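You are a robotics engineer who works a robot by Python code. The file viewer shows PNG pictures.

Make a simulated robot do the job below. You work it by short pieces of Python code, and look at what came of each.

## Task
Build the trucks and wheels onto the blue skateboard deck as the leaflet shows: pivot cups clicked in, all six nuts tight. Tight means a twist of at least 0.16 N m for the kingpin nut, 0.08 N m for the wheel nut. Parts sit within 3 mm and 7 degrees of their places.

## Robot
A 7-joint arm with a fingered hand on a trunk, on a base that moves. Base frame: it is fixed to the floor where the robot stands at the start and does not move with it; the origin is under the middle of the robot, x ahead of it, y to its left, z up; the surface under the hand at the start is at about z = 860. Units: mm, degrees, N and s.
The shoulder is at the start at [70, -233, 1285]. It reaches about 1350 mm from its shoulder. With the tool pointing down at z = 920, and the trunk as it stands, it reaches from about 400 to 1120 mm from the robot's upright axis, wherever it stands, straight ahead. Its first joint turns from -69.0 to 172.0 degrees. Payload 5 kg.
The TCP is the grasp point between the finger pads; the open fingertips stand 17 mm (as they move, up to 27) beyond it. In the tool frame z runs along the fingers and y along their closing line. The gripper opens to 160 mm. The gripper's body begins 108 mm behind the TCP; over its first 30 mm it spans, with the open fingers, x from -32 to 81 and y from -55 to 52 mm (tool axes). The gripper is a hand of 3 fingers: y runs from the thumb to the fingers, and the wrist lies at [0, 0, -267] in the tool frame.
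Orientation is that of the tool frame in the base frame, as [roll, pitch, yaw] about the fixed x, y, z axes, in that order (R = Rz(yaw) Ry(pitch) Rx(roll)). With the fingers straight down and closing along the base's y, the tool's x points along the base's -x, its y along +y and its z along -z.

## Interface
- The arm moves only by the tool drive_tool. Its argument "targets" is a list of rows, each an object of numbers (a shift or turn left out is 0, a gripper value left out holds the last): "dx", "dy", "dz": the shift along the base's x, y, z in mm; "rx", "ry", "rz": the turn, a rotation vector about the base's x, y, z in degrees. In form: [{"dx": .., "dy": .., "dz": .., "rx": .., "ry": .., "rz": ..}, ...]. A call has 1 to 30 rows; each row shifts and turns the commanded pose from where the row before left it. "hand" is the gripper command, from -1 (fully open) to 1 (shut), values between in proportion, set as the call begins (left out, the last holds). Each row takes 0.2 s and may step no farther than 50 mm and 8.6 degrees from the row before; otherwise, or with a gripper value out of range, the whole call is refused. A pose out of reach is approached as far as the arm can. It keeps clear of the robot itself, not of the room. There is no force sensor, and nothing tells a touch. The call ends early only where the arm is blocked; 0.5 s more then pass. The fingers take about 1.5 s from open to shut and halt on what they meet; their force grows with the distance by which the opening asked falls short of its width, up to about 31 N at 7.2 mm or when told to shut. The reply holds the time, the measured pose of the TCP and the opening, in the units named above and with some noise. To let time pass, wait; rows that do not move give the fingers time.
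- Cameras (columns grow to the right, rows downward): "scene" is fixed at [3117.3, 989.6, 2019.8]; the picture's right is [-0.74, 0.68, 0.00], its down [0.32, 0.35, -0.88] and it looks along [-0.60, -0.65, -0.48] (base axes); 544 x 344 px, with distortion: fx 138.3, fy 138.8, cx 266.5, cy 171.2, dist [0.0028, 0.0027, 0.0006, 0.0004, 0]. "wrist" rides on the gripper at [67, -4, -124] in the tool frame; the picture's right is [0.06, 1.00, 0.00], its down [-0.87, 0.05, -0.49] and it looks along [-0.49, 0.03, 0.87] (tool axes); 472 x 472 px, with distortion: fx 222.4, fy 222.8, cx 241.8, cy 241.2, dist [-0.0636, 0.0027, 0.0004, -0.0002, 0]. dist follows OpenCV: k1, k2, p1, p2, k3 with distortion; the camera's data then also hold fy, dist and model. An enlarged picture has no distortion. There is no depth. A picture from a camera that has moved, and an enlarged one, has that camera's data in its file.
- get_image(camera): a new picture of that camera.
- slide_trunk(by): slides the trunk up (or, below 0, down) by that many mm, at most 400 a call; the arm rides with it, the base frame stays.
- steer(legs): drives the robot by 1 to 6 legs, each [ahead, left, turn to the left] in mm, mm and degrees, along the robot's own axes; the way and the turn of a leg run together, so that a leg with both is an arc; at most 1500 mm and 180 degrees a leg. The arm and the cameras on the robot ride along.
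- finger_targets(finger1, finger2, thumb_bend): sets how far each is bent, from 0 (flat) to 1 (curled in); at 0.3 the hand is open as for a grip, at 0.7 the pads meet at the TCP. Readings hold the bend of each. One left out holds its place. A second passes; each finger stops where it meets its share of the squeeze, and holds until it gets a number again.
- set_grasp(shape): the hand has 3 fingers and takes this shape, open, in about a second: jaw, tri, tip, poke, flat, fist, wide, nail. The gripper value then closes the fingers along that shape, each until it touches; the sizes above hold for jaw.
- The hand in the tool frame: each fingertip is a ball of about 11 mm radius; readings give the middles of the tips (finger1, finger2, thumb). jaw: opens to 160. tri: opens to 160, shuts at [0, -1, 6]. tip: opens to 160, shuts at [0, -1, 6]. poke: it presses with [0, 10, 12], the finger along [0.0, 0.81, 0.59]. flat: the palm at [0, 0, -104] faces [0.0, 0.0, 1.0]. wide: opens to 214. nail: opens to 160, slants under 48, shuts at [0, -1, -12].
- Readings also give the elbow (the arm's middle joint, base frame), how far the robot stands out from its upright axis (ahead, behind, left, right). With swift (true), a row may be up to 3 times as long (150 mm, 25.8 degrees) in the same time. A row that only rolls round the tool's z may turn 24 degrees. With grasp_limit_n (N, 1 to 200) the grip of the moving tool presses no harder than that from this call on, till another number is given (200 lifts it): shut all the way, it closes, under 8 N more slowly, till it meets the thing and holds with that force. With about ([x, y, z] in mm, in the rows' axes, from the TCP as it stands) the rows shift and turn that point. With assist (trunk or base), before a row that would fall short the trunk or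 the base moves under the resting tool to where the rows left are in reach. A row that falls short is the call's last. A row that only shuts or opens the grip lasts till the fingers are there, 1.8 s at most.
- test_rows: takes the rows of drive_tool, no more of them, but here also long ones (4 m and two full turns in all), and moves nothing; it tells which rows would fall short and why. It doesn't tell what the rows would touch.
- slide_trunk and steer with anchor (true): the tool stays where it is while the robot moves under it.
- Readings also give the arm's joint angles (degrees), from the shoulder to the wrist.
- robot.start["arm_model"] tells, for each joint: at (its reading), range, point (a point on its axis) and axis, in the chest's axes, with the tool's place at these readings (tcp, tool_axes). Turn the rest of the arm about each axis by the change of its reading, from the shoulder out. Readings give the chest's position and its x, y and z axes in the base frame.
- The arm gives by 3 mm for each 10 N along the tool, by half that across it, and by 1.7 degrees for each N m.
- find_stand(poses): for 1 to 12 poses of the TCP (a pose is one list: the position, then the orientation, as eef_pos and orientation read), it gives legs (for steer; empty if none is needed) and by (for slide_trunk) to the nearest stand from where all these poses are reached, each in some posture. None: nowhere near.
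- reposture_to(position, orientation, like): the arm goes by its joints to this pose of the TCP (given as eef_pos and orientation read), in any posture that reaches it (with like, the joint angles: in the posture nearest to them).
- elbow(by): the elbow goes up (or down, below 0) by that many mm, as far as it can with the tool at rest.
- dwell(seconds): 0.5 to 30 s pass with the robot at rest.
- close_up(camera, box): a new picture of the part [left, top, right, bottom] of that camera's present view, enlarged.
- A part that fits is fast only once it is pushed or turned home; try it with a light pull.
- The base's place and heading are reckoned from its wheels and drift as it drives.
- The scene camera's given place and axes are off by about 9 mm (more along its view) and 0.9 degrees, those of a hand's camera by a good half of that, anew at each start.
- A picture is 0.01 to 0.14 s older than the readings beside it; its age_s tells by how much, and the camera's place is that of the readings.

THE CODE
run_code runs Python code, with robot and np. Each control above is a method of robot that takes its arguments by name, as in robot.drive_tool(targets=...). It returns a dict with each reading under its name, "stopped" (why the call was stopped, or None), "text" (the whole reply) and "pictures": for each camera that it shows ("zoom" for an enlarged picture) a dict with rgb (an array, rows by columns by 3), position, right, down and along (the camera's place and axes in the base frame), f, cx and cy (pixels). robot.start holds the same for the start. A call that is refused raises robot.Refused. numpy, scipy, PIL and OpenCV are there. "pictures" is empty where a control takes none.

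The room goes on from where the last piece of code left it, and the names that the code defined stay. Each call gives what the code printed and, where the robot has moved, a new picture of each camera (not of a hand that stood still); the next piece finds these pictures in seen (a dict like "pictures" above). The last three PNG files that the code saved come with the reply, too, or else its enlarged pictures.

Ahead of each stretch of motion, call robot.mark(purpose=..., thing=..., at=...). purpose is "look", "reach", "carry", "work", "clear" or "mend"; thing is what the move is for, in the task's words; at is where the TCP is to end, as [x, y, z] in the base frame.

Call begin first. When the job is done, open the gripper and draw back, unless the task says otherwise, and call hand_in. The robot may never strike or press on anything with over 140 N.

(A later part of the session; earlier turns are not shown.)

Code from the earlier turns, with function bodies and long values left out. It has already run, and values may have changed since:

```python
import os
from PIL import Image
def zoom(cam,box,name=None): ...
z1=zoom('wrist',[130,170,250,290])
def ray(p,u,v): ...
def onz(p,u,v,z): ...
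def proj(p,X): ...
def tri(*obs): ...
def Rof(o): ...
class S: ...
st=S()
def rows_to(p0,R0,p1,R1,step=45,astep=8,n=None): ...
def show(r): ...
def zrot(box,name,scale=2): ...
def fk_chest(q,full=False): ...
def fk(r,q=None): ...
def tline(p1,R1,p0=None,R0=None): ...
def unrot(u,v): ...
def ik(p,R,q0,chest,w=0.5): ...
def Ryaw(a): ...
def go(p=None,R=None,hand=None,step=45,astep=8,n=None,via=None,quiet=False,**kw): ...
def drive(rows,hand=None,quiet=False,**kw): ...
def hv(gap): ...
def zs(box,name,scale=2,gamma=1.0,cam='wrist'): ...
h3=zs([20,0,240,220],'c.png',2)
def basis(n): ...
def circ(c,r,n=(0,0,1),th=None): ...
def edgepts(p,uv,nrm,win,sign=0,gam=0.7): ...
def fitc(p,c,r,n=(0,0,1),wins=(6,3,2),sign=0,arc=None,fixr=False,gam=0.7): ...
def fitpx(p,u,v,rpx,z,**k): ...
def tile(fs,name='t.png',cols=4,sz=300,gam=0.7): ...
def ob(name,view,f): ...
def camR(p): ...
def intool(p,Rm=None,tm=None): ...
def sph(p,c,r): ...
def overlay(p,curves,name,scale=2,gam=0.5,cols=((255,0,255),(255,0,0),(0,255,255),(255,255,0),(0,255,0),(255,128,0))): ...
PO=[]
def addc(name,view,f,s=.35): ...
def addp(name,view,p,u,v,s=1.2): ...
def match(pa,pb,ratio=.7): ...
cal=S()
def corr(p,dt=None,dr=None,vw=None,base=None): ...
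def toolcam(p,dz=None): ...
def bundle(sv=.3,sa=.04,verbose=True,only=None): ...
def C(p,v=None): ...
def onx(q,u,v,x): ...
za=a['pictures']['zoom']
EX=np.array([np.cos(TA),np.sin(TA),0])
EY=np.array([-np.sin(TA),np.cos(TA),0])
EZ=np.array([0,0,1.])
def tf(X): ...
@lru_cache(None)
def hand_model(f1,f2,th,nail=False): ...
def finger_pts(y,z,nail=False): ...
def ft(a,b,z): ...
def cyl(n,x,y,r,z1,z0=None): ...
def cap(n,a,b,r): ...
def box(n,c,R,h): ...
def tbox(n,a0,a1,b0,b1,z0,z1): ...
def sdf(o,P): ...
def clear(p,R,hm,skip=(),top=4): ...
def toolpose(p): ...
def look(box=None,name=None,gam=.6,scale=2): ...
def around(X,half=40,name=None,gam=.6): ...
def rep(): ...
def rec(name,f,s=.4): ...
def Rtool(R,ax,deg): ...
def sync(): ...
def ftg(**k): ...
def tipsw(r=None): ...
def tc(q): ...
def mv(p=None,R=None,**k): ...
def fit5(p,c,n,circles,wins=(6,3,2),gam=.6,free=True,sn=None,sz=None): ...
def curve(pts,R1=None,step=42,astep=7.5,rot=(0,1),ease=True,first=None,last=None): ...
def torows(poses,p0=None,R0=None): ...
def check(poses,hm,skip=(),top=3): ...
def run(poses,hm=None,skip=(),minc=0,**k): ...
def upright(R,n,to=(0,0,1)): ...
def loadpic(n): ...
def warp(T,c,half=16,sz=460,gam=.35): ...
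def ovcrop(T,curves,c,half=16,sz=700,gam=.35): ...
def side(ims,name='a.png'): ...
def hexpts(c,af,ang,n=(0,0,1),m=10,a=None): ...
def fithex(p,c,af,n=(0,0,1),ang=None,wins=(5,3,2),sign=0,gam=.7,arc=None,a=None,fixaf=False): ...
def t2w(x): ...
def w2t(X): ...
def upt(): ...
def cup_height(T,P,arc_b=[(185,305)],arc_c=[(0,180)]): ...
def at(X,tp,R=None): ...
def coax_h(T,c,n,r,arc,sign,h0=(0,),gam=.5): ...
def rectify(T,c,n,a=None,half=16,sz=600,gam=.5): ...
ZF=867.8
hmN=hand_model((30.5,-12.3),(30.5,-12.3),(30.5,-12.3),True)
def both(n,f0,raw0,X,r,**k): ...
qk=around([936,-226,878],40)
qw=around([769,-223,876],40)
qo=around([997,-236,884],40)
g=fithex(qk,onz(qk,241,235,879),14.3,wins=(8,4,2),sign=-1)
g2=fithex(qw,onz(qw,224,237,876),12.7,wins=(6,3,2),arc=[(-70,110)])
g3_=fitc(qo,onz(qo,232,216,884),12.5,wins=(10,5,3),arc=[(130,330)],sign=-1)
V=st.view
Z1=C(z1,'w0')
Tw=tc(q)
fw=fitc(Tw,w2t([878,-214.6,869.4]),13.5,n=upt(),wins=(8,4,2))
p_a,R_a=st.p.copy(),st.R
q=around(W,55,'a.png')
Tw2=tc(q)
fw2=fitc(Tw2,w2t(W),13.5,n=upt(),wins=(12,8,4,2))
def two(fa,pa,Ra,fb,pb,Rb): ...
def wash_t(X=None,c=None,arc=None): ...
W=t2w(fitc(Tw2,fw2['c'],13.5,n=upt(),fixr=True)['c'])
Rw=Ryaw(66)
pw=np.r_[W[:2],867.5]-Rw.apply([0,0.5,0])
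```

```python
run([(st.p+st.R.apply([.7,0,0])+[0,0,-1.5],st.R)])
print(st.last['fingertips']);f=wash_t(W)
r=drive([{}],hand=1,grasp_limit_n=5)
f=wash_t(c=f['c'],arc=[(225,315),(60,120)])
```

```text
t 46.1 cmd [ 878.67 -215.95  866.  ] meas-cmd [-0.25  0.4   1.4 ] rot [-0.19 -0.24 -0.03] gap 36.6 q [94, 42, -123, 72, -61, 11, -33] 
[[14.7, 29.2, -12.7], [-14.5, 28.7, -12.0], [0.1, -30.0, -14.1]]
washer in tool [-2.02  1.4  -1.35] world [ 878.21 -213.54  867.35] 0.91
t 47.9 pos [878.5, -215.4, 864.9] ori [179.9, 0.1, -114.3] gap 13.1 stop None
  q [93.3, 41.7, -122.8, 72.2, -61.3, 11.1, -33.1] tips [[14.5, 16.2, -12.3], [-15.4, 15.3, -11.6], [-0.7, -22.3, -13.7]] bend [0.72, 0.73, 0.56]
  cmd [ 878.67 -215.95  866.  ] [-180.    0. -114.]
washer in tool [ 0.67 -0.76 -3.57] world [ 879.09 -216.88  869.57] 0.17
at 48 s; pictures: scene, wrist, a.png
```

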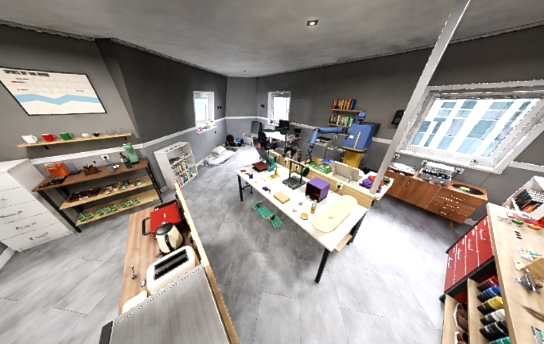

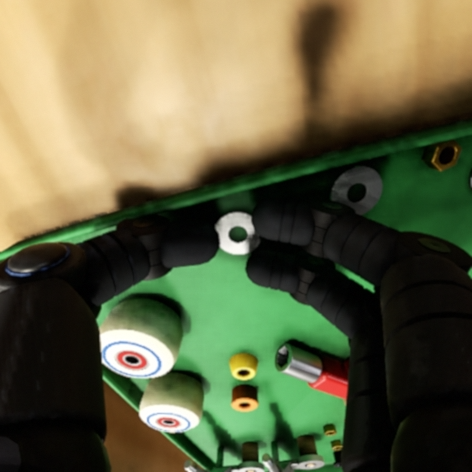

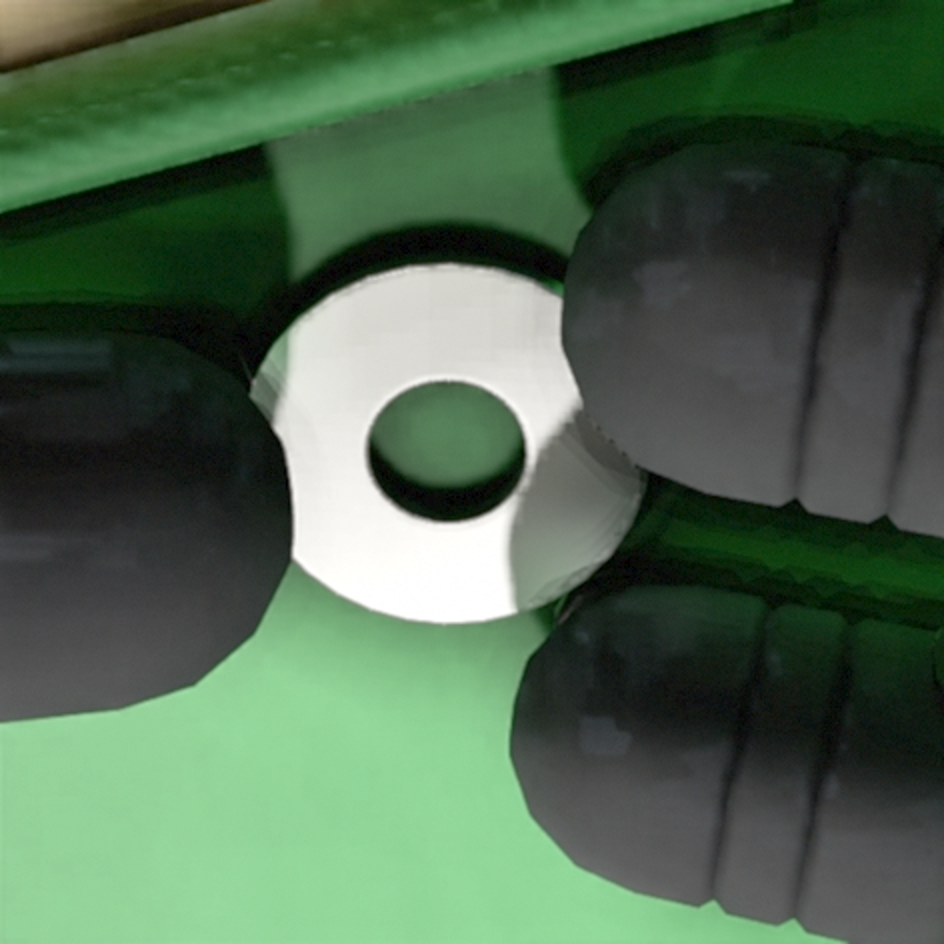

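```python
robot.mark(purpose='carry',thing='washer',at=[628,464,995])
run([(st.p+[0,0,8*k],st.R) for k in(1,2,3,4)])
print(st.last['fingertips'])
WASH=[(13.45,0,[(225,300),(70,125)],0),(5.3,0,None,1)]
q=around(t2w([.7,-.8,-3]),50,'a.png');T=tc(q)
f=fit5(T,[.7,-.8,-3],[0,0,-1],WASH,wins=(12,6,3,2));print(f['c'],f['n'],f['res']);side([ovcrop(T,f['curves'],f['c'],22,800,.6)])
```

```text
t 49.3 cmd [ 878.67 -215.95  898.  ] meas-cmd [ 0.45 -0.11  0.38] rot [ 0.14  0.19 -0.34] gap 11.6 q [97, 42, -125, 74, -63, 13, -32] 
[[15.3, 14.5, -10.5], [-14.1, 14.6, -11.2], [0.3, -21.3, -13.0]]
[ 2.93 -0.98 -7.68] [-0.07 -0.02 -1.  ] 0.298903662668265
at 49 s; pictures: scene, wrist, a.png
```

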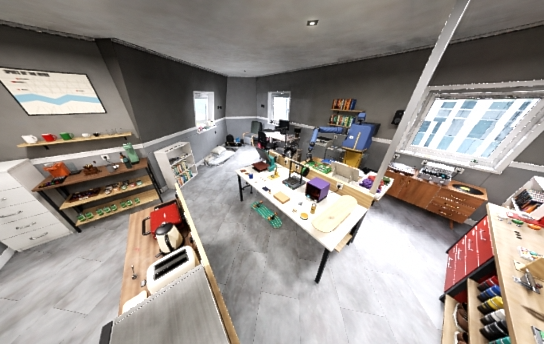

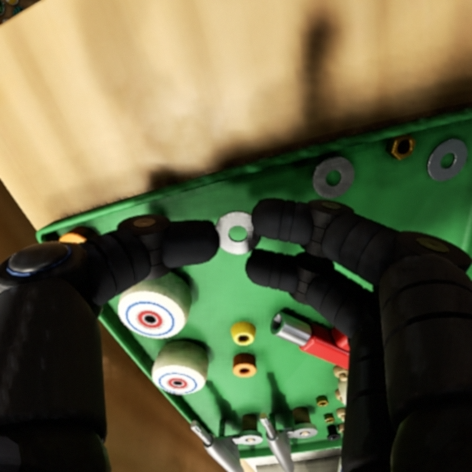

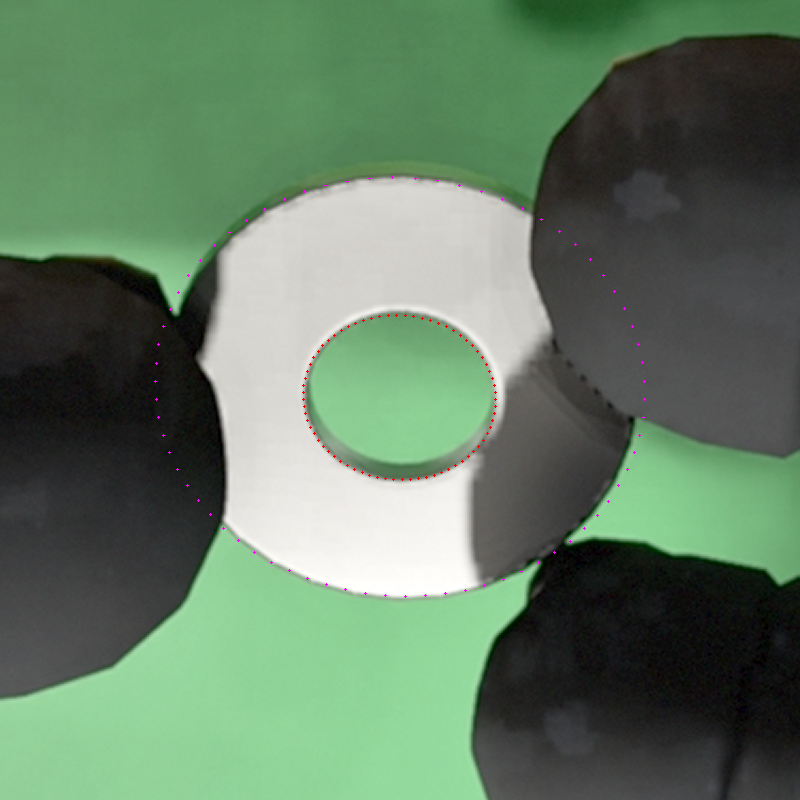

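```python
WASH=[(13.45,0,[(200,300),(15,135)],0),(5.4,0,[(180,360),(0,20)],0)]
def wfit(c=(.7,-.8,-3),name='a.png'):
    q=around(t2w(c),50);T=tc(q)
    f=fit5(T,c,[0,0,-1],WASH,wins=(12,6,3,2),sn=1.);g=fit5(T,c,[0,0,-1],WASH,wins=(12,6,3,2),free=False);print('washer',f['c'],f['n'],round(f['res'],2),'level:',g['c'],round(g['res'],2));side([ovcrop(T,f['curves'],f['c'],22,800,.6)],name);return f,T
f,T=wfit()
wc=f['c']
KL=np.array([628.6,463.8,997.]);cyl('kingL',*KL[:2],4.8,997,940);cyl('pivL',632.3,504.4,12.5,958,940)
hmW=hand_model((15,-11),(15,-11),(21.5,-13),True)
R1=Ryaw(85);p1=KL+[0,0,22]-R1.apply(wc)
run(curve([[870,-170,975],[740,200,1050],p1+[10,-40,20],p1],R1,last=10),hmW,minc=5)
f,T=wfit(wc)
```

```text
washer [ 1.37 -0.91 -4.37] [-0.02 -0.02 -1.  ] 0.29 level: [ 0.97 -0.86 -3.55] 0.37
clear [(21.9, 'kingL', 'f12', 20), (26.8, 'wallR', 'f12', 0), (34.9, 'floor', 'f12', 0)] 21
t 54.0 cmd [ 627.82  465.25 1014.63] meas-cmd [-0.36  1.01  0.28] rot [ 0.1   0.24 -0.44] gap 11.7 q [102, -1, -109, 100, -69, 9, 16] 
washer [ 1.08 -1.02 -4.29] [-0.01  0.   -1.  ] 0.18 level: [ 0.73 -1.   -3.58] 0.17
at 54 s; pictures: scene, wrist, a.png
```

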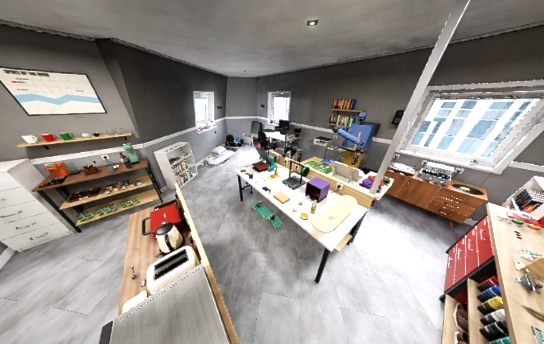

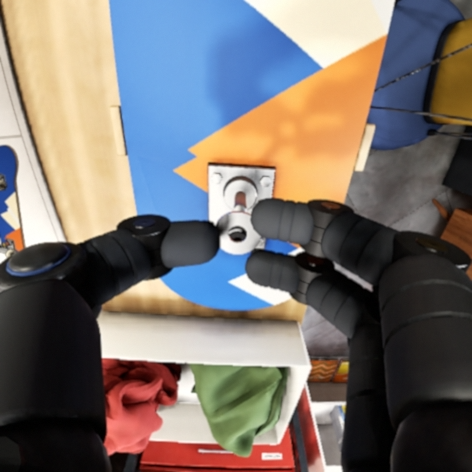

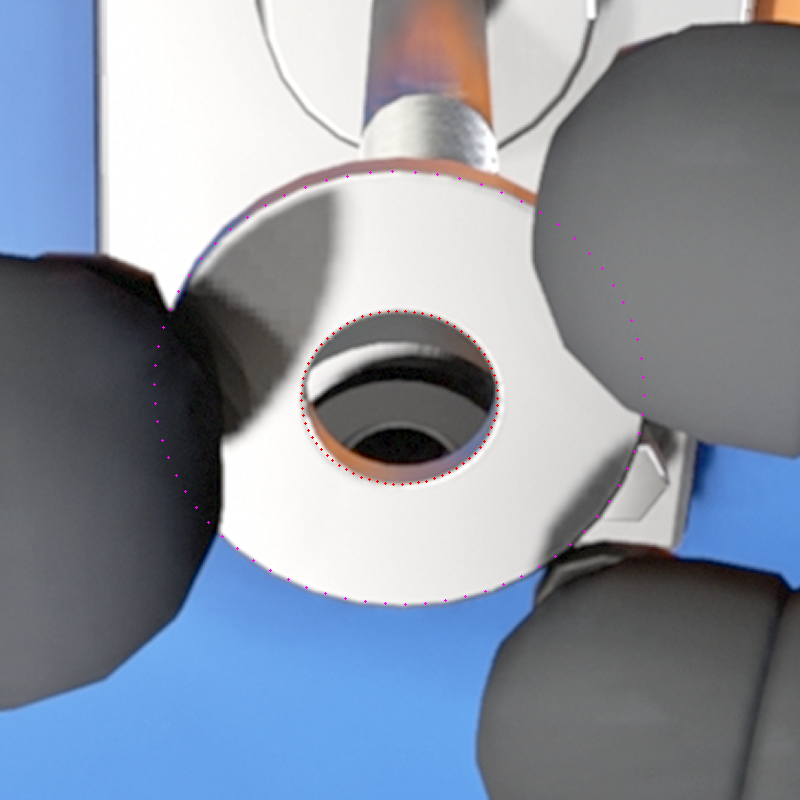

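```python
ZB=-51.0
def plate_pts(side_):
    s=1 if side_=='L' else -1
    return {'b1':-12*s*EY-20.5*EX+ZB*EZ,'b3':-12*s*EY+20.5*EX+ZB*EZ,'b2':46*s*EY-20.5*EX+ZB*EZ,'b4':46*s*EY+20.5*EX+ZB*EZ,'piv':41*s*EY-42.2*EZ}
def solve_t(obs,X0):
    """obs: (T, centre fitted in the tool frame, offset from the unknown point in world axes)"""
    A=np.zeros((3,3));b=np.zeros(3)
    for T,c,off in obs:
        o=t2w(T['position']);d=t2w(c)-o;d/=np.linalg.norm(d);M=np.eye(3)-np.outer(d,d);A+=M;b+=M@(o-off)
    A[2,2]+=1e-4;b[2]+=1e-4*X0[2];X=np.linalg.solve(A,b)
    return X,[round(float(np.linalg.norm(np.cross(X+off-t2w(T['position']),(t2w(c)-t2w(T['position']))/np.linalg.norm(c-T['position'])))),2) for T,c,off in obs]
def locate(K,side_,use=('b1','b3'),name='u.png',record=False):
    pp=plate_pts(side_);obs=[];ims=[]
    for n in use:
        q=around(K+pp[n],40);T=tc(q)
        g=fithex(T,w2t(K+pp[n]),7.9,n=upt(),a=st.R.inv().apply([1,0,0]),ang=25,wins=(14,8,4,2,1.5),fixaf=True);obs.append((T,g['c'],pp[n]));ims.append(ovcrop(T,g['curves'],g['c'],9,300,1));print(n,g['sc'],round(g['ang'],1),end='; ')
        if record: PO.append((side_+n,q['view'],q['raw'],proj(T,g['c']),.8))
    X,res=solve_t(obs,K);print('kingpin top',X,res);side(ims,name);return X
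K=locate(KL,'L',record=True)
q=around(KL+[0,0,-47],40);T=tc(q);b=fitc(T,w2t(K+[0,0,-47]),13.4,n=upt(),wins=(6,3,2),arc=[(130,340)]);print('boss',t2w(b['c']),b['r'],b['res']);side([ovcrop(T,[proj(T,circ(b['c'],b['r'],b['n']))],b['c'],22,600,1)])
```

```text
b1 48 26.5; b3 45 26.0; kingpin top [627.65 463.08 996.87] [0.13, 0.13]
boss [627.58 463.65 949.87] 13.391444022451116 0.6305896297208152
at 54 s; pictures: u.png, a.png
```

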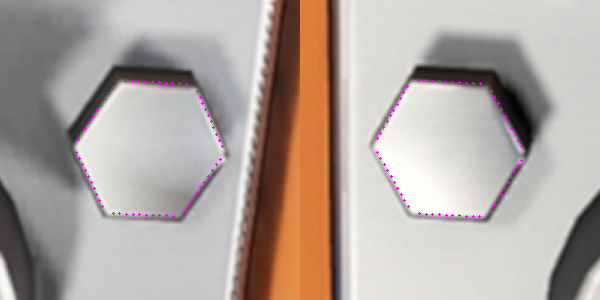

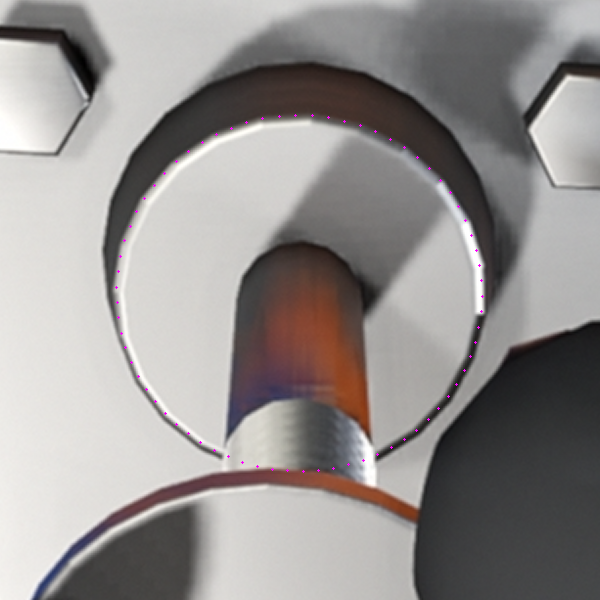

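```python
wc=np.array([.85,-1.0,-3.8]);KL=np.array([627.6,463.3,996.9])
run(curve([at(KL+[0,0,5],wc)],step=10,last=5))
f,T=wfit(wc,'b.png')
K=locate(KL,'L',record=True)
k=fitc(T,w2t(K),3.75,n=upt(),wins=(8,4,2),arc=[(20,160)]);print('king',t2w(k['c']),k['r'],k['res'],'washer',t2w(f['c']))
side([ovcrop(T,f['curves']+[proj(T,circ(k['c'],k['r'],k['n'])),proj(T,circ(w2t(K),3.75,upt()))],f['c'],12,800,.8)])
```

```text
t 54.7 cmd [626.68 464.23 998.1 ] meas-cmd [-1.17  1.04  0.98] rot [ 0.34  0.34 -0.41] gap 11.7 q [101, -1, -110, 100, -68, 8, 16] 
washer [ 0.6  -1.01 -3.33] [ 0.02  0.01 -1.  ] 0.29 level: [ 0.88 -1.02 -3.93] 0.28
b1 40 25.6; b3 34 25.9; kingpin top [628.18 462.79 995.02] [0.14, 0.14]
king [627.83 464.3  995.02] 3.6743453039677845 0.41662617353118914 washer [ 627.63  463.55 1001.43]
at 55 s; pictures: scene, wrist, b.png, u.png, a.png
```

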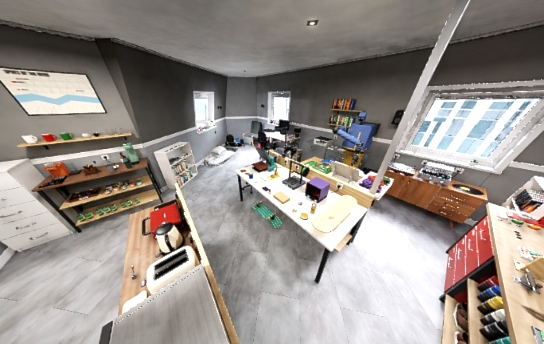

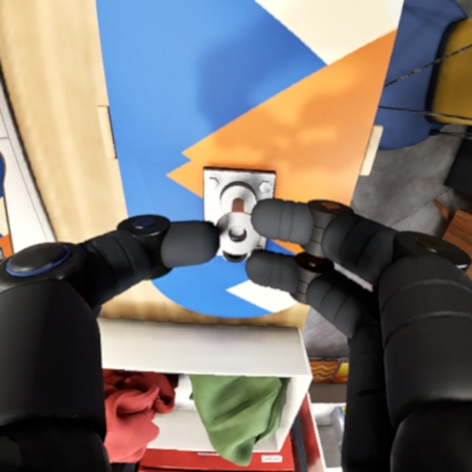

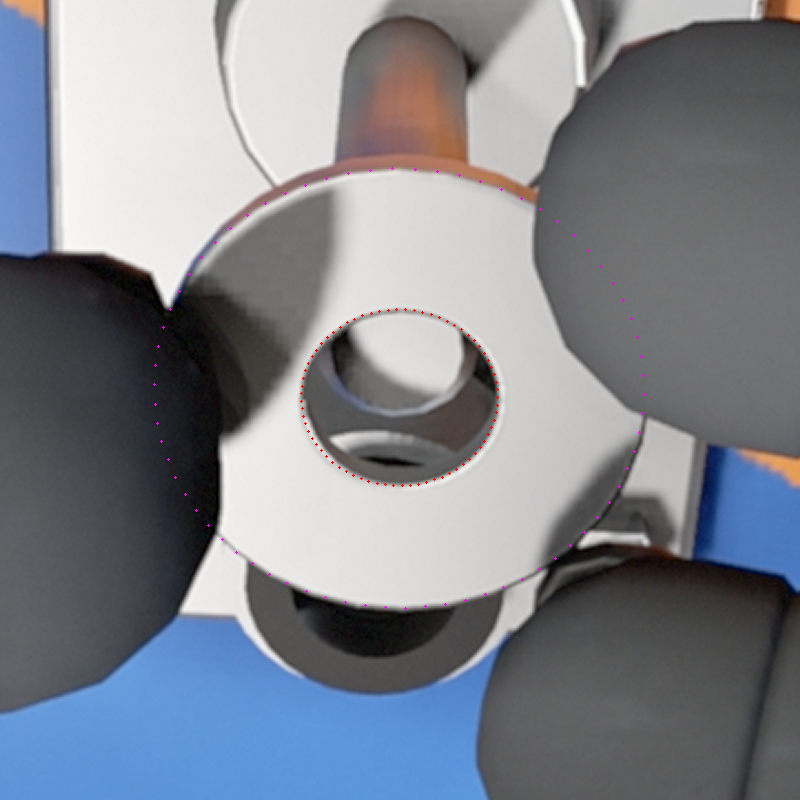

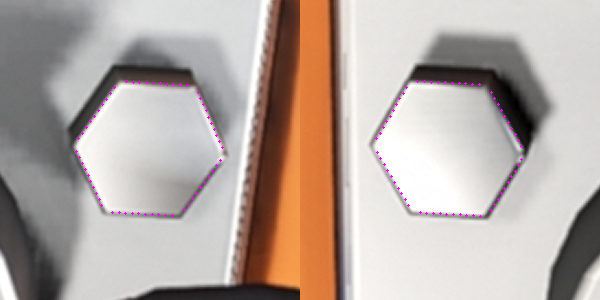

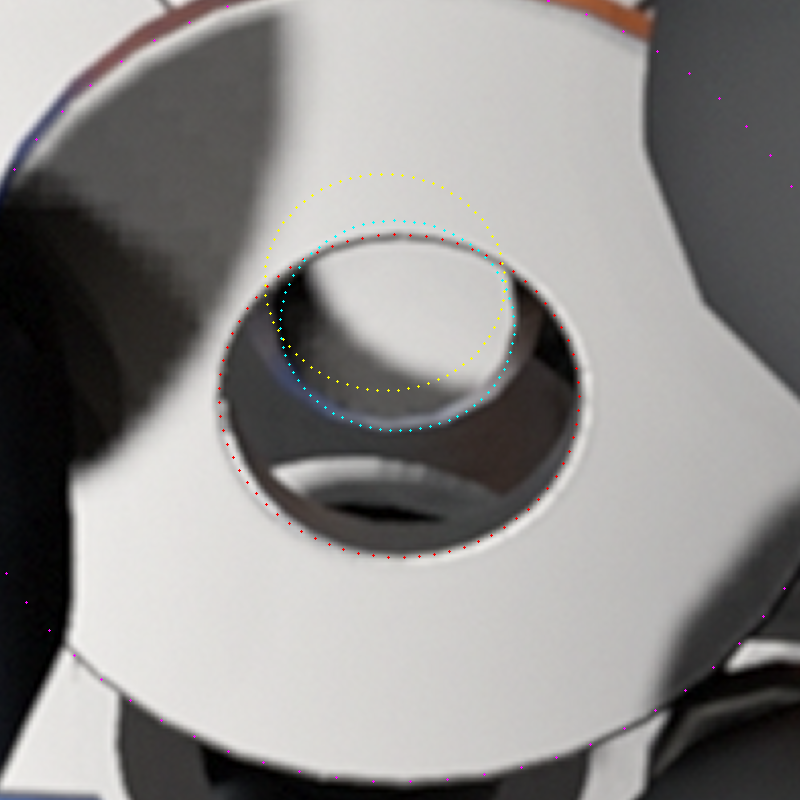

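```python
p0=st.p+[.3,-.2,0]
run([(p0-[0,0,d],st.R) for d in(2,4.5,7,10,15,22,30)])
f,T=wfit(wc,'b.png');print(st.last['fingertips'])
```

```text
t 56.5 cmd [626.98 464.03 968.1 ] meas-cmd [-0.24 -0.91  0.6 ] rot [ 0.27  0.25 -0.44] gap 11.8 q [99, -1, -112, 99, -67, 6, 15] 
washer [ 1.13 -0.91 -5.18] [-0.    0.03 -1.  ] 0.3 level: [ 0.73 -0.85 -4.27] 0.32
[[14.8, 13.9, -12.4], [-14.1, 14.6, -11.2], [0.3, -21.3, -13.0]]
at 57 s; pictures: scene, wrist, b.png
```

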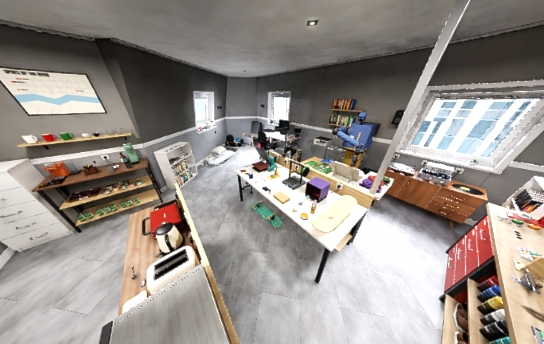

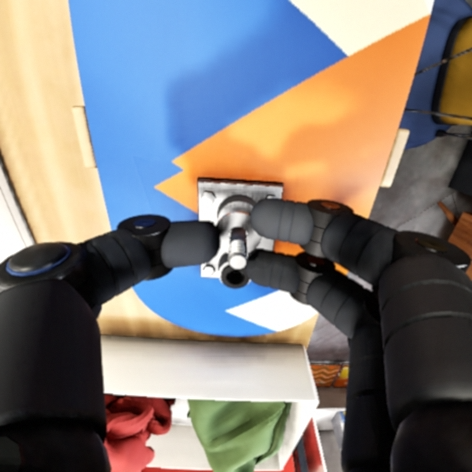

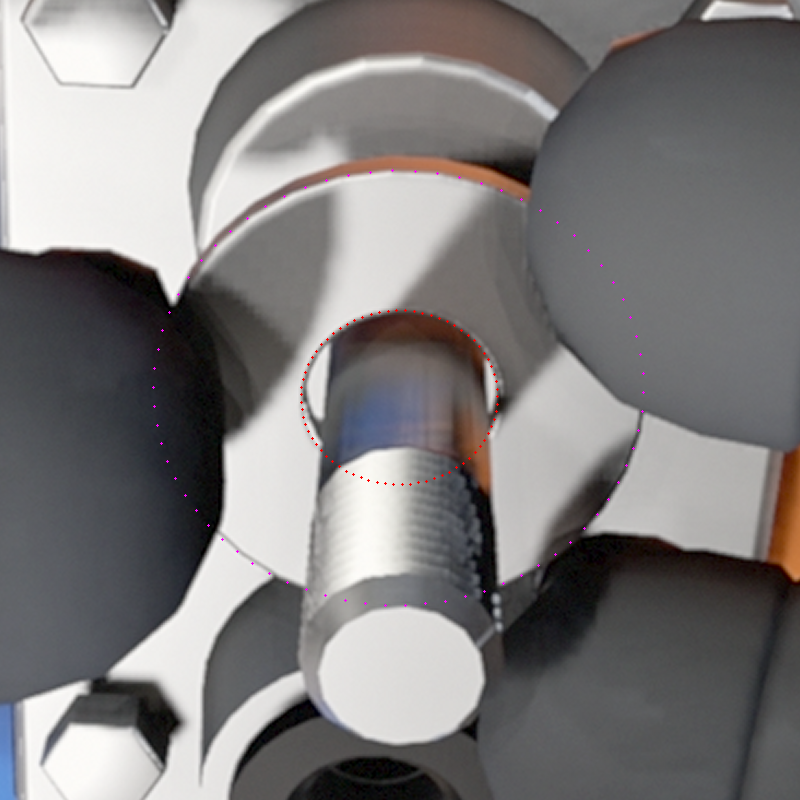

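```python
def recT(name,q,T,c,s=.5): PO.append((name,q['view'],q['raw'],proj(T,c),s))
q=around(KL,40);T=tc(q);k=fitc(T,w2t(KL),3.75,n=upt(),wins=(14,8,4,2),sign=-1);print('king',t2w(k['c']),k['r'],k['res']);recT('Lking',q,T,k['c'])
K=locate(KL,'L',('b1','b3','b4'),record=True)
bundle(.6,.12,only=['Lking','Lpiv','Lb1','Lb2','Lb3','Lb4'])
for n in('Lb1','Lb2','Lb3','Lb4','Lpiv'): print(n,tf(cal.X[n]-cal.X['Lking']))
run([(st.p-[0,0,8],st.R),(st.p-[0,0,13],st.R)])
robot.mark(purpose='clear',thing='washer',at=[628,464,1020])
r=drive([{}],hand=hv(34),quiet=True)
run(curve([st.p+[0,0,62]],first=15,last=25))
q=around(KL-[0,0,40],50,'a.png',.8)
```

```text
king [627.34 463.48 996.9 ] 4.735863091966108 0.45438277523601694
b1 7 1.1; b3 44 26.2; b4 28 37.5; kingpin top [628.43 464.99 993.82] [0.4, 0.3, 0.32]
dt [-7.35 -0.05  8.53] +- [0.69 0.64 1.17] dr [ 0.2   0.28 -0.35] +- [0.11 0.09 0.1 ] base [-0.58  0.12 -0.05] rms 0.38 cost 27.9
  v14 [ 0.29  0.64 -0.71 -0.03 -0.2  -0.01]
  v15 [-1.01 -0.25  0.07 -0.01  0.05  0.02]
  v20 [-0.19  0.03 -0.24 -0.02  0.04  0.01]
  v26 [ 0.07 -0.05 -0.62 -0.02 -0.   -0.03]
  v27 [ 0.25  0.08 -0.24  0.   -0.02 -0.04]
  v28 [ 0.02 -0.1   1.7   0.02  0.37  0.16]
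  Lb1 [605.92 454.43 942.36] +- [0.66 0.63 1.76] [('w1', 0.1), ('w2', 0.6), ('v14', 0.9), ('v26', 0.9), ('v27', 0.5), ('v28', 2.8)]
  Lb2 [611.06 512.79 943.65] +- [0.68 0.79 2.  ] [('w1', 0.2), ('w2', 0.2), ('v14', 0.2)]
  Lb3 [647.31 450.8  941.67] +- [0.65 0.63 1.85] [('w1', 0.7), ('w2', 0.1), ('v14', 0.7), ('v26', 0.9), ('v27', 0.5), ('v28', 1.1)]
  Lb4 [652.48 509.07 943.7 ] +- [0.69 0.76 1.76] [('w1', 0.7), ('w2', 0.9), ('v14', 0.8), ('v28', 1.0)]
  Lking [627.43 464.53 995.13] +- [0.62 0.61 1.51] [('v14', 0.6), ('w2', 0.3), ('w1', 0.3), ('v15', 0.1), ('v28', 0.7)]
  Lpiv [631.25 505.83 952.87] +- [0.67 0.74 1.84] [('w1', 0.2), ('w2', 0.2), ('v14', 0.2)]
Lb1 [-20.54 -11.93 -52.76]
Lb2 [-20.51  46.65 -51.48]
Lb3 [ 21.01 -11.94 -53.46]
Lb4 [ 21.07  46.55 -51.43]
Lpiv [  0.21  41.48 -42.26]
t 57.4 cmd [626.98 464.03 955.1 ] meas-cmd [0.82 0.39 0.06] rot [ 0.22  0.15 -0.48] gap 12.0 q [99, -2, -113, 98, -66, 5, 15] 
t 59.8 cmd [ 626.98  464.03 1017.1 ] meas-cmd [-1.5  -0.85 -0.86] rot [ 0.3   0.18 -0.43] gap 33.8 q [102, -1, -109, 100, -69, 9, 16]
at 60 s; pictures: scene, wrist, u.png, a.png
```

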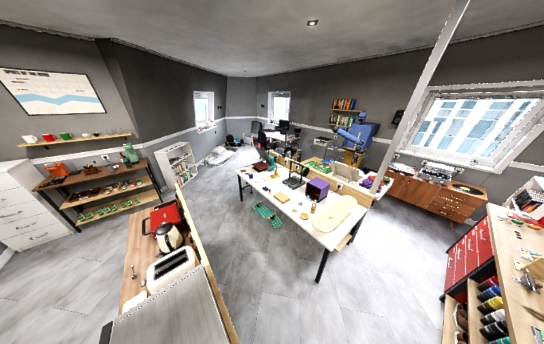

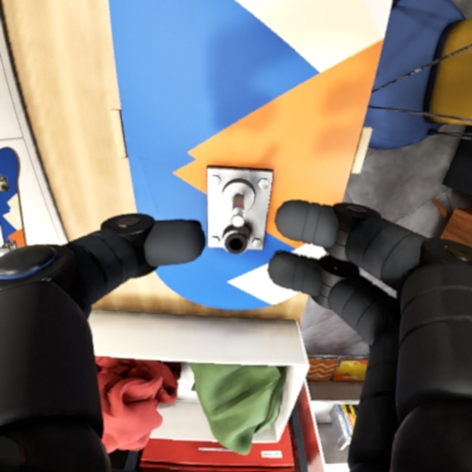

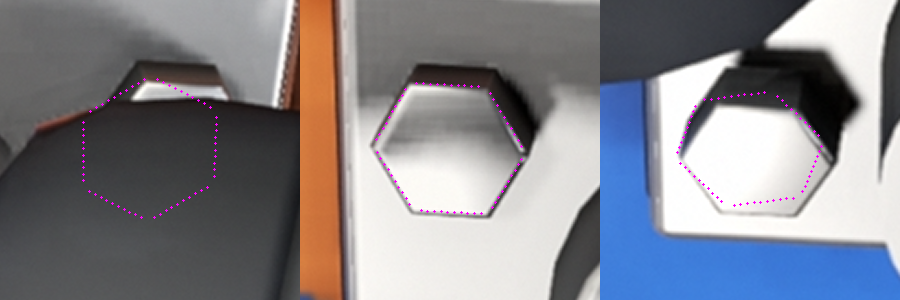

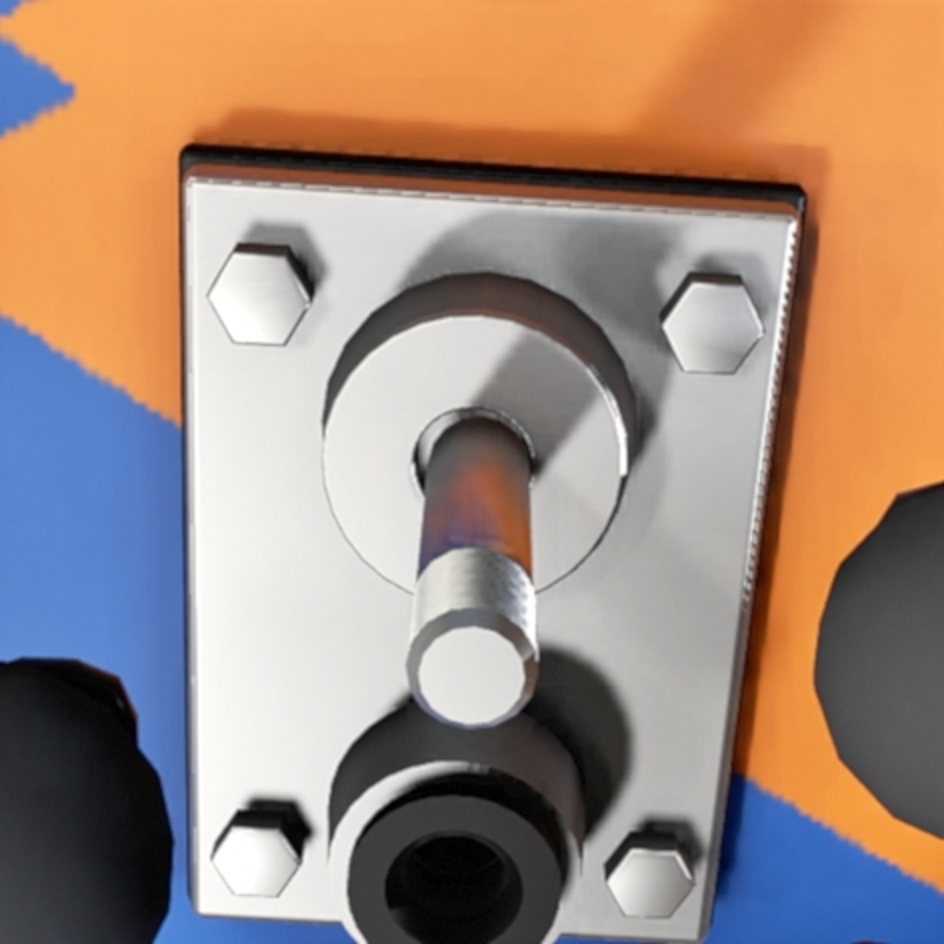

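```python
PO[:]=[o for o in PO if o[1]!='v28'];bundle(.6,.12,verbose=False)
q=around(KL,40);T=tc(q);k=fitc(T,w2t(KL),3.75,n=upt(),wins=(8,4,2),sign=-1);print('king',t2w(k['c']),k['r'],k['res']);recT('Lking',q,T,k['c'])
K=locate(KL,'L',('b1','b3','b2','b4'),record=True)
bundle(.6,.12,only=['Lking','Lpiv','Lb1','Lb2','Lb3','Lb4'])
for n in('Lb1','Lb2','Lb3','Lb4','Lpiv'): print(n,tf(cal.X[n]-cal.X['Lking']))
def scan(xy,zc,tp,hm,skip,yaws=range(-180,180,5),top=8):
    out=[]
    for yaw in yaws:
        R=Ryaw(yaw);p=np.r_[xy,zc]-R.apply(tp);c=clear(p,R,hm,list(skip)+['floor','bench'],1)[0];out.append((c[0],yaw,c[1],c[2]))
    return sorted(out,reverse=True)[:top]
hmJ=hand_model((26,6),(26,6),(27,6))
print(scan([932.4,-55.8],880,[0,3,6],hmJ,['bushA']))
print(scan([917,-101],880,[0,3,6],hmJ,['coneA','bushA']))
```

```text
dt [-7.96  0.54  8.35] +- [0.74 0.81 1.17] dr [ 0.31  0.2  -0.39] +- [0.12 0.1  0.1 ] base [-0.59  0.26 -0.04] rms 0.22 cost 11.4
king [627.55 463.6  996.9 ] 3.928465992608596 0.9429242249935614
b1 48 25.2; b3 47 26.2; b2 30 24.4; b4 38 24.8; kingpin top [628.42 464.56 996.93] [0.19, 0.26, 0.29, 0.27]
dt [-6.58 -1.89  8.37] +- [0.74 0.67 1.16] dr [ 0.05  0.45 -0.21] +- [0.12 0.09 0.1 ] base [-0.35  0.21 -0.01] rms 0.41 cost 29.8
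  v14 [ 0.35  0.65 -0.4  -0.01 -0.07  0.01]
  v15 [-0.92 -0.49 -0.   -0.03  0.05  0.02]
  v20 [-0.41  0.01 -0.47 -0.05  0.07  0.02]
  v26 [-0.31 -0.12 -0.29 -0.03  0.04 -0.01]
  v27 [-0.18  0.03  0.16  0.01  0.03 -0.02]
  v30 [ 1.14  0.14  0.48 -0.05  0.3   0.04]
  Lb1 [606.48 453.77 943.72] +- [0.67 0.67 1.74] [('w1', 0.7), ('w2', 0.7), ('v14', 0.6), ('v26', 0.4), ('v27', 0.4), ('v30', 1.6)]
  Lb2 [611.64 512.14 944.18] +- [0.68 0.79 1.71] [('w1', 0.5), ('w2', 0.3), ('v14', 0.1), ('v30', 0.7)]
  Lb3 [647.81 450.1  943.05] +- [0.66 0.67 1.86] [('w1', 0.4), ('w2', 0.7), ('v14', 1.2), ('v26', 0.5), ('v27', 0.3), ('v30', 1.4)]
  Lb4 [653.01 508.47 943.91] +- [0.7 0.8 1.8] [('w1', 0.2), ('w2', 0.4), ('v14', 0.6), ('v30', 0.1)]
  Lking [628.16 464.01 992.03] +- [0.63 0.65 1.52] [('v14', 0.3), ('w2', 0.9), ('w1', 1.2), ('v15', 0.1), ('v30', 2.2)]
  Lpiv [631.86 505.31 952.65] +- [0.67 0.77 1.77] [('w1', 0.3), ('w2', 0.3), ('v14', 0.4)]
Lb1 [-20.71 -12.1  -48.31]
Lb2 [-20.65  46.51 -47.85]
Lb3 [ 20.79 -12.15 -48.98]
Lb4 [ 20.88  46.45 -48.13]
Lpiv [  0.08  41.46 -39.38]
[(1.7, 160, 'coneA', 'f12'), (1.4, -50, 'axle2', 'f21'), (1.1, -60, 'wheelD', 'f21'), (1.0, -55, 'axle2', 'f21'), (0.3, 165, 'coneA', 'f22'), (-0.1, -45, 'coneA', 'th2'), (-0.3, 155, 'coneA', 'f12'), (-0.6, 100, 'axle2', 'th1')]
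[(12.5, -5, 'axle1', 'f21'), (10.2, -10, 'axle1', 'f11'), (9.7, 0, 'axle1', 'f21'), (8.0, -15, 'axle1', 'f11'), (7.8, 5, 'axle1', 'f21'), (6.9, -20, 'axle1', 'f11'), (6.3, 10, 'wheelC', 'th1'), (6.0, -145, 'wheelC', 'f21')]
at 60 s; pictures: u.png
```

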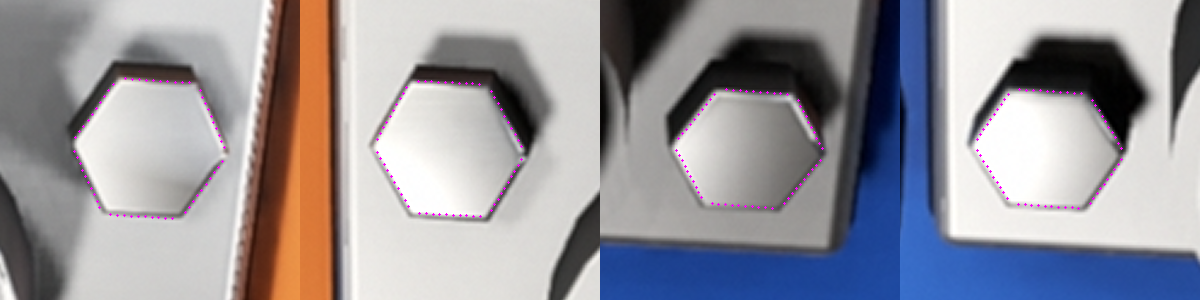

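```python
PO[:]=[o for o in PO if not(o[1]=='v30' and o[0]=='Lking')];bundle(.6,.12,verbose=False)
def plate_pts(side_):
    s=1 if side_=='L' else -1
    return {'b1':-12*s*EY-20.7*EX+ZB*EZ,'b3':-12*s*EY+20.7*EX+ZB*EZ,'b2':46.4*s*EY-20.7*EX+ZB*EZ,'b4':46.4*s*EY+20.7*EX+ZB*EZ,'piv':41.2*s*EY-42.2*EZ}
K=locate(K,'L',('b1','b3','b2','b4'))
T=tc(q);k=fitc(T,w2t(K),3.75,n=upt(),wins=(6,3,2),sign=-1);print('king',t2w(k['c']),k['r'],k['res']);side([ovcrop(T,[proj(T,circ(k['c'],k['r'],k['n']))],k['c'],8,500,1)])
if k['res']<.3: recT('Lking',q,T,k['c'])
bundle(.6,.12,only=['Lking'])
for n in('Lb1','Lb2','Lb3','Lb4','Lpiv'): print(n,tf(cal.X[n]-cal.X['Lking']))
```

```text
dt [-7.86  0.45  8.35] +- [0.72 0.78 1.17] dr [ 0.31  0.19 -0.39] +- [0.12 0.1  0.1 ] base [-0.55  0.28 -0.02] rms 0.24 cost 12.8
b1 48 25.3; b3 46 26.0; b2 42 25.6; b4 37 24.6; kingpin top [628.56 464.9  995.45] [0.24, 0.2, 0.19, 0.33]
king [628.7  466.1  995.45] 3.8440824693386793 0.14617480372900107
dt [-8.15  1.06  8.41] +- [0.68 0.62 1.16] dr [ 0.37  0.12 -0.43] +- [0.1  0.08 0.1 ] base [-0.57  0.29 -0.03] rms 0.24 cost 13.6
  v14 [ 0.54  0.36 -0.54 -0.05 -0.03 -0.01]
  v15 [-1.31 -0.38  0.05 -0.02  0.06  0.02]
  v20 [-0.    0.04 -0.04  0.01  0.02  0.01]
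  v26 [-0.07  0.06 -0.25 -0.    0.01 -0.02]
  v27 [ 0.15  0.16  0.24  0.03 -0.01 -0.03]
  v30 [ 0.05  0.06  0.23  0.06 -0.08 -0.02]
  Lking [626.92 464.67 997.15] +- [0.59 0.6  1.5 ] [('v14', 0.3), ('w2', 0.3), ('w1', 0.2), ('v15', 0.1), ('v30', 0.3)]
Lb1 [-20.56 -12.03 -52.67]
Lb2 [-20.57  46.45 -52.94]
Lb3 [ 20.7  -12.02 -53.21]
Lb4 [ 20.74  46.28 -52.59]
Lpiv [  0.1   41.23 -43.3 ]
at 60 s; pictures: u.png, a.png
```

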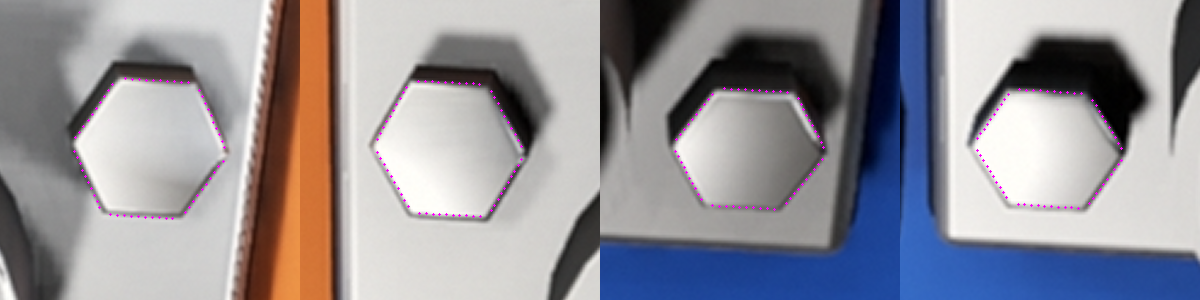

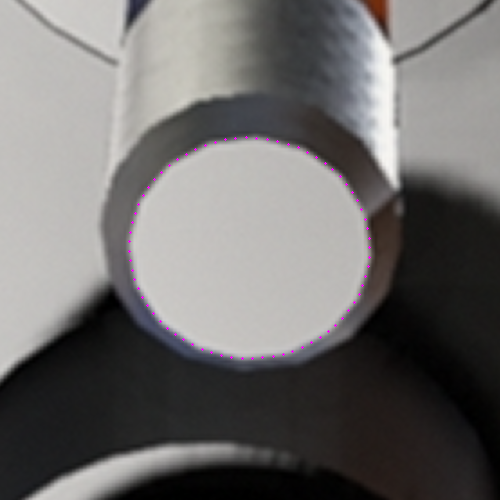

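```python
ZB=-52.9
fl=sorted(os.listdir('pics'))
wl=[x[:-4] for x in fl if 'wrist.png' in x]
cands=[(n,loadpic(n)) for n in wl]
v20=[p for n,p in cands if np.allclose(p['position'],qk['raw']['position'])][0]
Image.fromarray(v20['rgb'][280:472,150:342]).resize((960,960),Image.BICUBIC).save('a.png')
Image.fromarray(za['rgb'][260:390,130:400]).resize((1350,650),Image.BICUBIC).save('b.png')
```

```text
at 60 s; pictures: a.png, b.png
```

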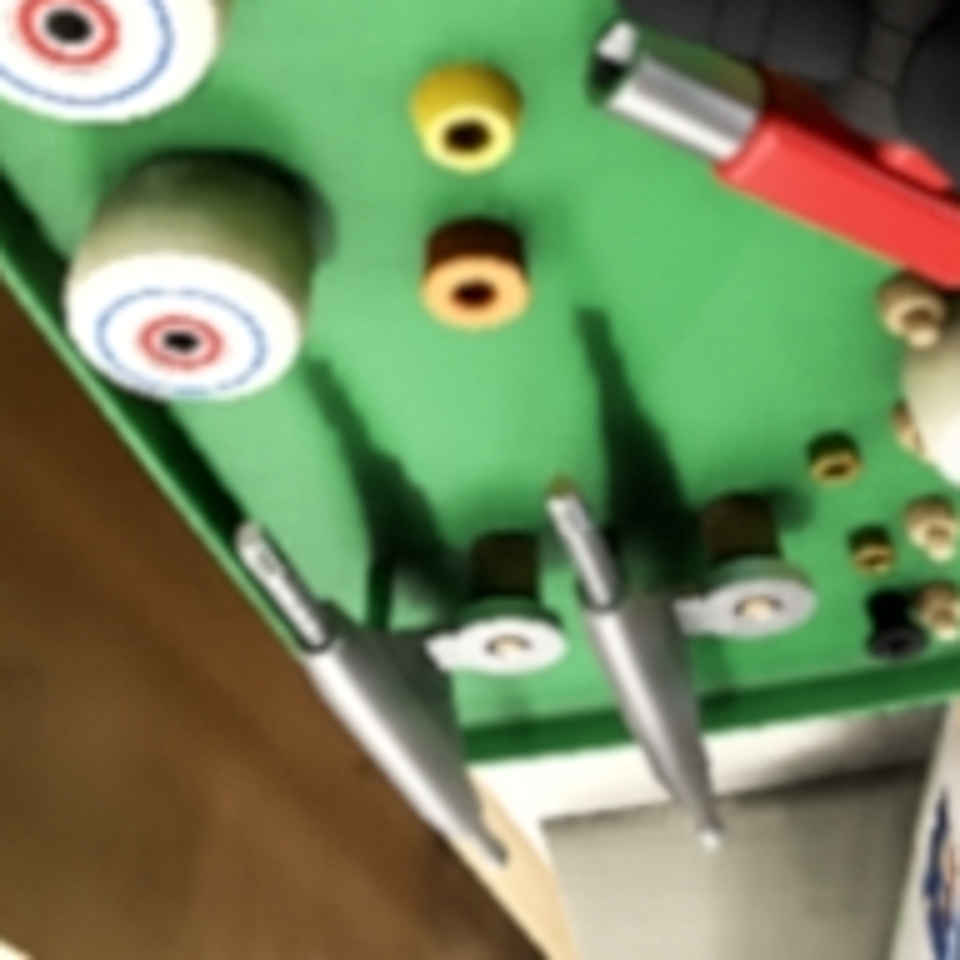

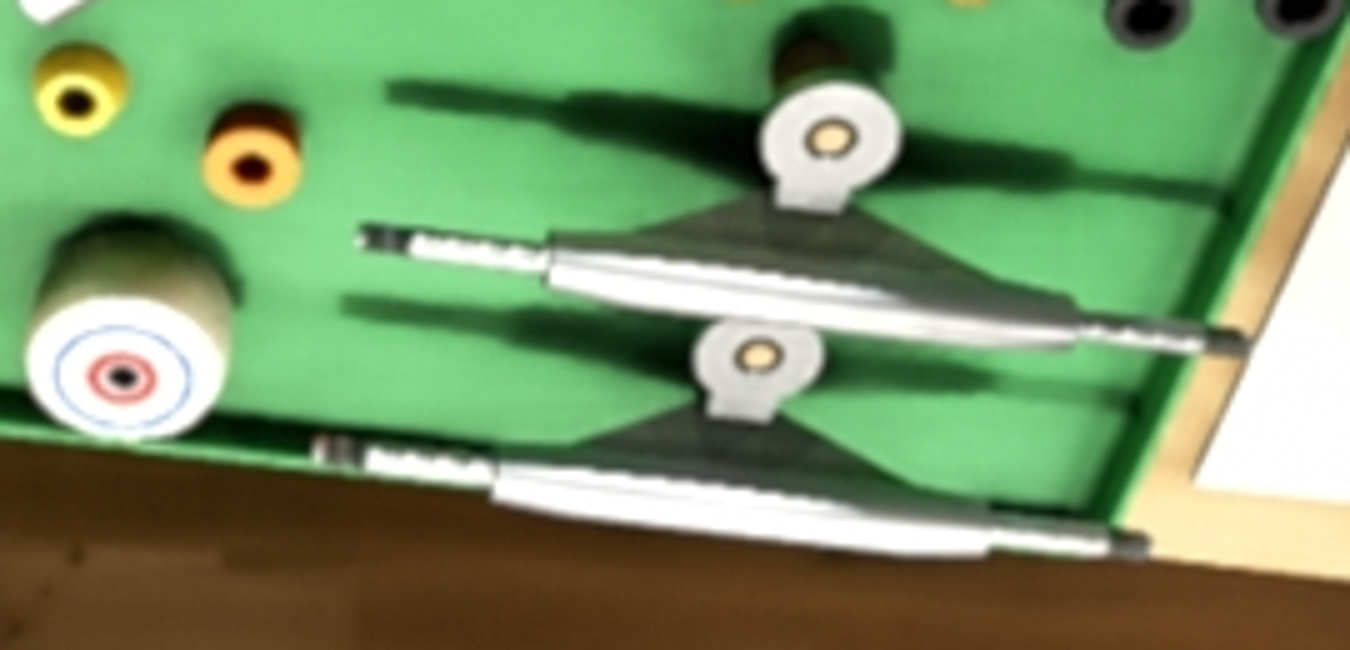

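```python
ZA=C(za,'w0');V20=C(v20,'v20');H3=C(h3,'w3')
fa=lambda u,v:(ZA,130+u/5-.4,260+v/5-.4);fv=lambda u,v:(V20,150+u/5-.4,280+v/5-.4)
e1r=tri(fa(357,239),fv(560,488));s1r=tri(fa(550,260),fv(600,602));e1l=tri(fa(1247,345),fv(712,840),(H3,303,463));s1l=tri(fa(1077,327),(H3,291,382))
e2r=tri(fa(314,448),fv(249,535));s2r=tri(fa(497,475),fv(322,640));e2l=tri(fa(1150,545),fv(503,857),(H3,175,453));s2l=tri(fa(990,535),(H3,149,371))
for n,v in dict(e1r=e1r,s1r=s1r,s1l=s1l,e1l=e1l,e2r=e2r,s2r=s2r,s2l=s2l,e2l=e2l).items(): print(n,v,tf(v[0]))
print(tf(cal.X['ring1']),tf(cal.X['ring2']))
cap('axle1',e1r[0]+[0,3,0],e1l[0]-[0,3,0],4.2);cap('axle2',e2r[0]+[0,3,0],e2l[0]-[0,3,0],4.2);cap('body1',s1r[0]+[1,8,0],s1l[0]-[1,8,0],10);cap('body2',s2r[0]+[1,8,0],s2l[0]-[1,8,0],10)
cyl('coneA',917,-101,11.5,880)
hmJ=hand_model((24.5,6),(24.5,6),(25,6))
print(scan([932.4,-55.8],880,[0,3,6],hmJ,['bushA']))
print(scan([932.4,-55.8],882,[0,3,6],hmJ,['bushA']))
```

```text
e1r (array([924.19, -28.87, 916.81]), [0.42, 0.42]) [923.19  51.79 916.81]
s1r (array([928.58,  18.37, 918.33]), [1.37, 1.37]) [923.44  99.23 918.33]
s1l (array([939.18, 149.4 , 918.9 ]), [0.55, 0.55]) [922.58 230.69 918.9 ]
e1l (array([944.19, 194.73, 917.58]), [0.91, 0.86, 0.18]) [923.62 276.28 917.58]
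e2r (array([996.42, -35.7 , 916.31]), [0.33, 0.33]) [995.74  51.28 916.31]
s2r (array([999.92,  11.96, 919.  ]), [0.28, 0.28]) [995.07  99.06 919.  ]
s2l (array([1008.36,  141.74,  923.01]), [0.15, 0.15]) [992.17 229.09 923.01]
e2l (array([1016.08,  187.98,  916.76]), [0.26, 1.0, 1.11]) [995.83 275.82 916.76]
[891.96 165.   896.36] [965.46 164.85 896.31]
[(3.4, 160, 'coneA', 'f12'), (2.5, -55, 'axle2', 'f21'), (2.4, 165, 'axle1', 'th1'), (2.4, -50, 'axle2', 'f21'), (1.9, -45, 'coneA', 'th2'), (1.5, 155, 'coneA', 'f12'), (0.9, -60, 'wheelD', 'f21'), (0.7, 100, 'wheelD', 'th1')]
[(4.6, 160, 'coneA', 'f12'), (3.1, -55, 'axle2', 'f21'), (3.0, -50, 'axle2', 'f21'), (2.8, 155, 'coneA', 'f12'), (2.8, -45, 'coneA', 'th2'), (2.4, 165, 'axle1', 'th1'), (1.2, 150, 'coneA', 'f12'), (1.0, -60, 'wheelD', 'f21')]
at 60 s; pictures: none, as the robot has not moved
```

```python
robot.mark(purpose='reach',thing='orange bushing',at=[932,-56,886])
r=robot.set_grasp(shape='jaw');st.last=r
Bq=np.array([932.4,-55.8,883.5]);Rb=Ryaw(160);tpB=np.array([0,2.7,6]);pb_=at([*Bq[:2],880.5],tpB,Rb)
run(curve([[700,350,1045],[880,20,1010],pb_+[0,0,42]],Rb,rot=(0,.9),last=12),hmJ,minc=3,hand=hv(27),grasp_limit_n=15)
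print(st.last['fingertips'])
q=around(Bq,50,'a.png');T=tc(q)
f=fitc(T,w2t(Bq),12.2,n=upt(),wins=(12,6,3,2),arc=[(0,180)]);print(t2w(f['c']),f['r'],f['res'])
f2=fitc(T,f['c'],6.2,n=upt(),wins=(4,3,2));print(t2w(f2['c']),f2['r'],f2['res'])
side([ovcrop(T,[proj(T,circ(x['c'],x['r'],x['n'])) for x in(f,f2)],f['c'],22,700,.8)],'b.png')
```

```text
clear [(3.2, 'axle1', 'th2', 17), (11.2, 'kingL', 'f22', 0), (21.0, 'wheelD', 'f12', 17)] 18
t 64.8 cmd [933.32 -53.26 928.5 ] meas-cmd [-1.69 -1.23 -0.07] rot [-0.06  0.05 -0.09] gap 28.2 q [98, 29, -125, 71, -62, 16, -116] 
[[14.5, 24.5, 6.3], [-14.5, 23.8, 6.0], [-0.4, -25.4, 3.4]]
[933.62 -55.81 883.5 ] 13.024006801241711 1.3087818582756807
[934.01 -55.31 883.5 ] 6.548406613961771 0.8776674167467929
at 65 s; pictures: scene, wrist, a.png, b.png
```

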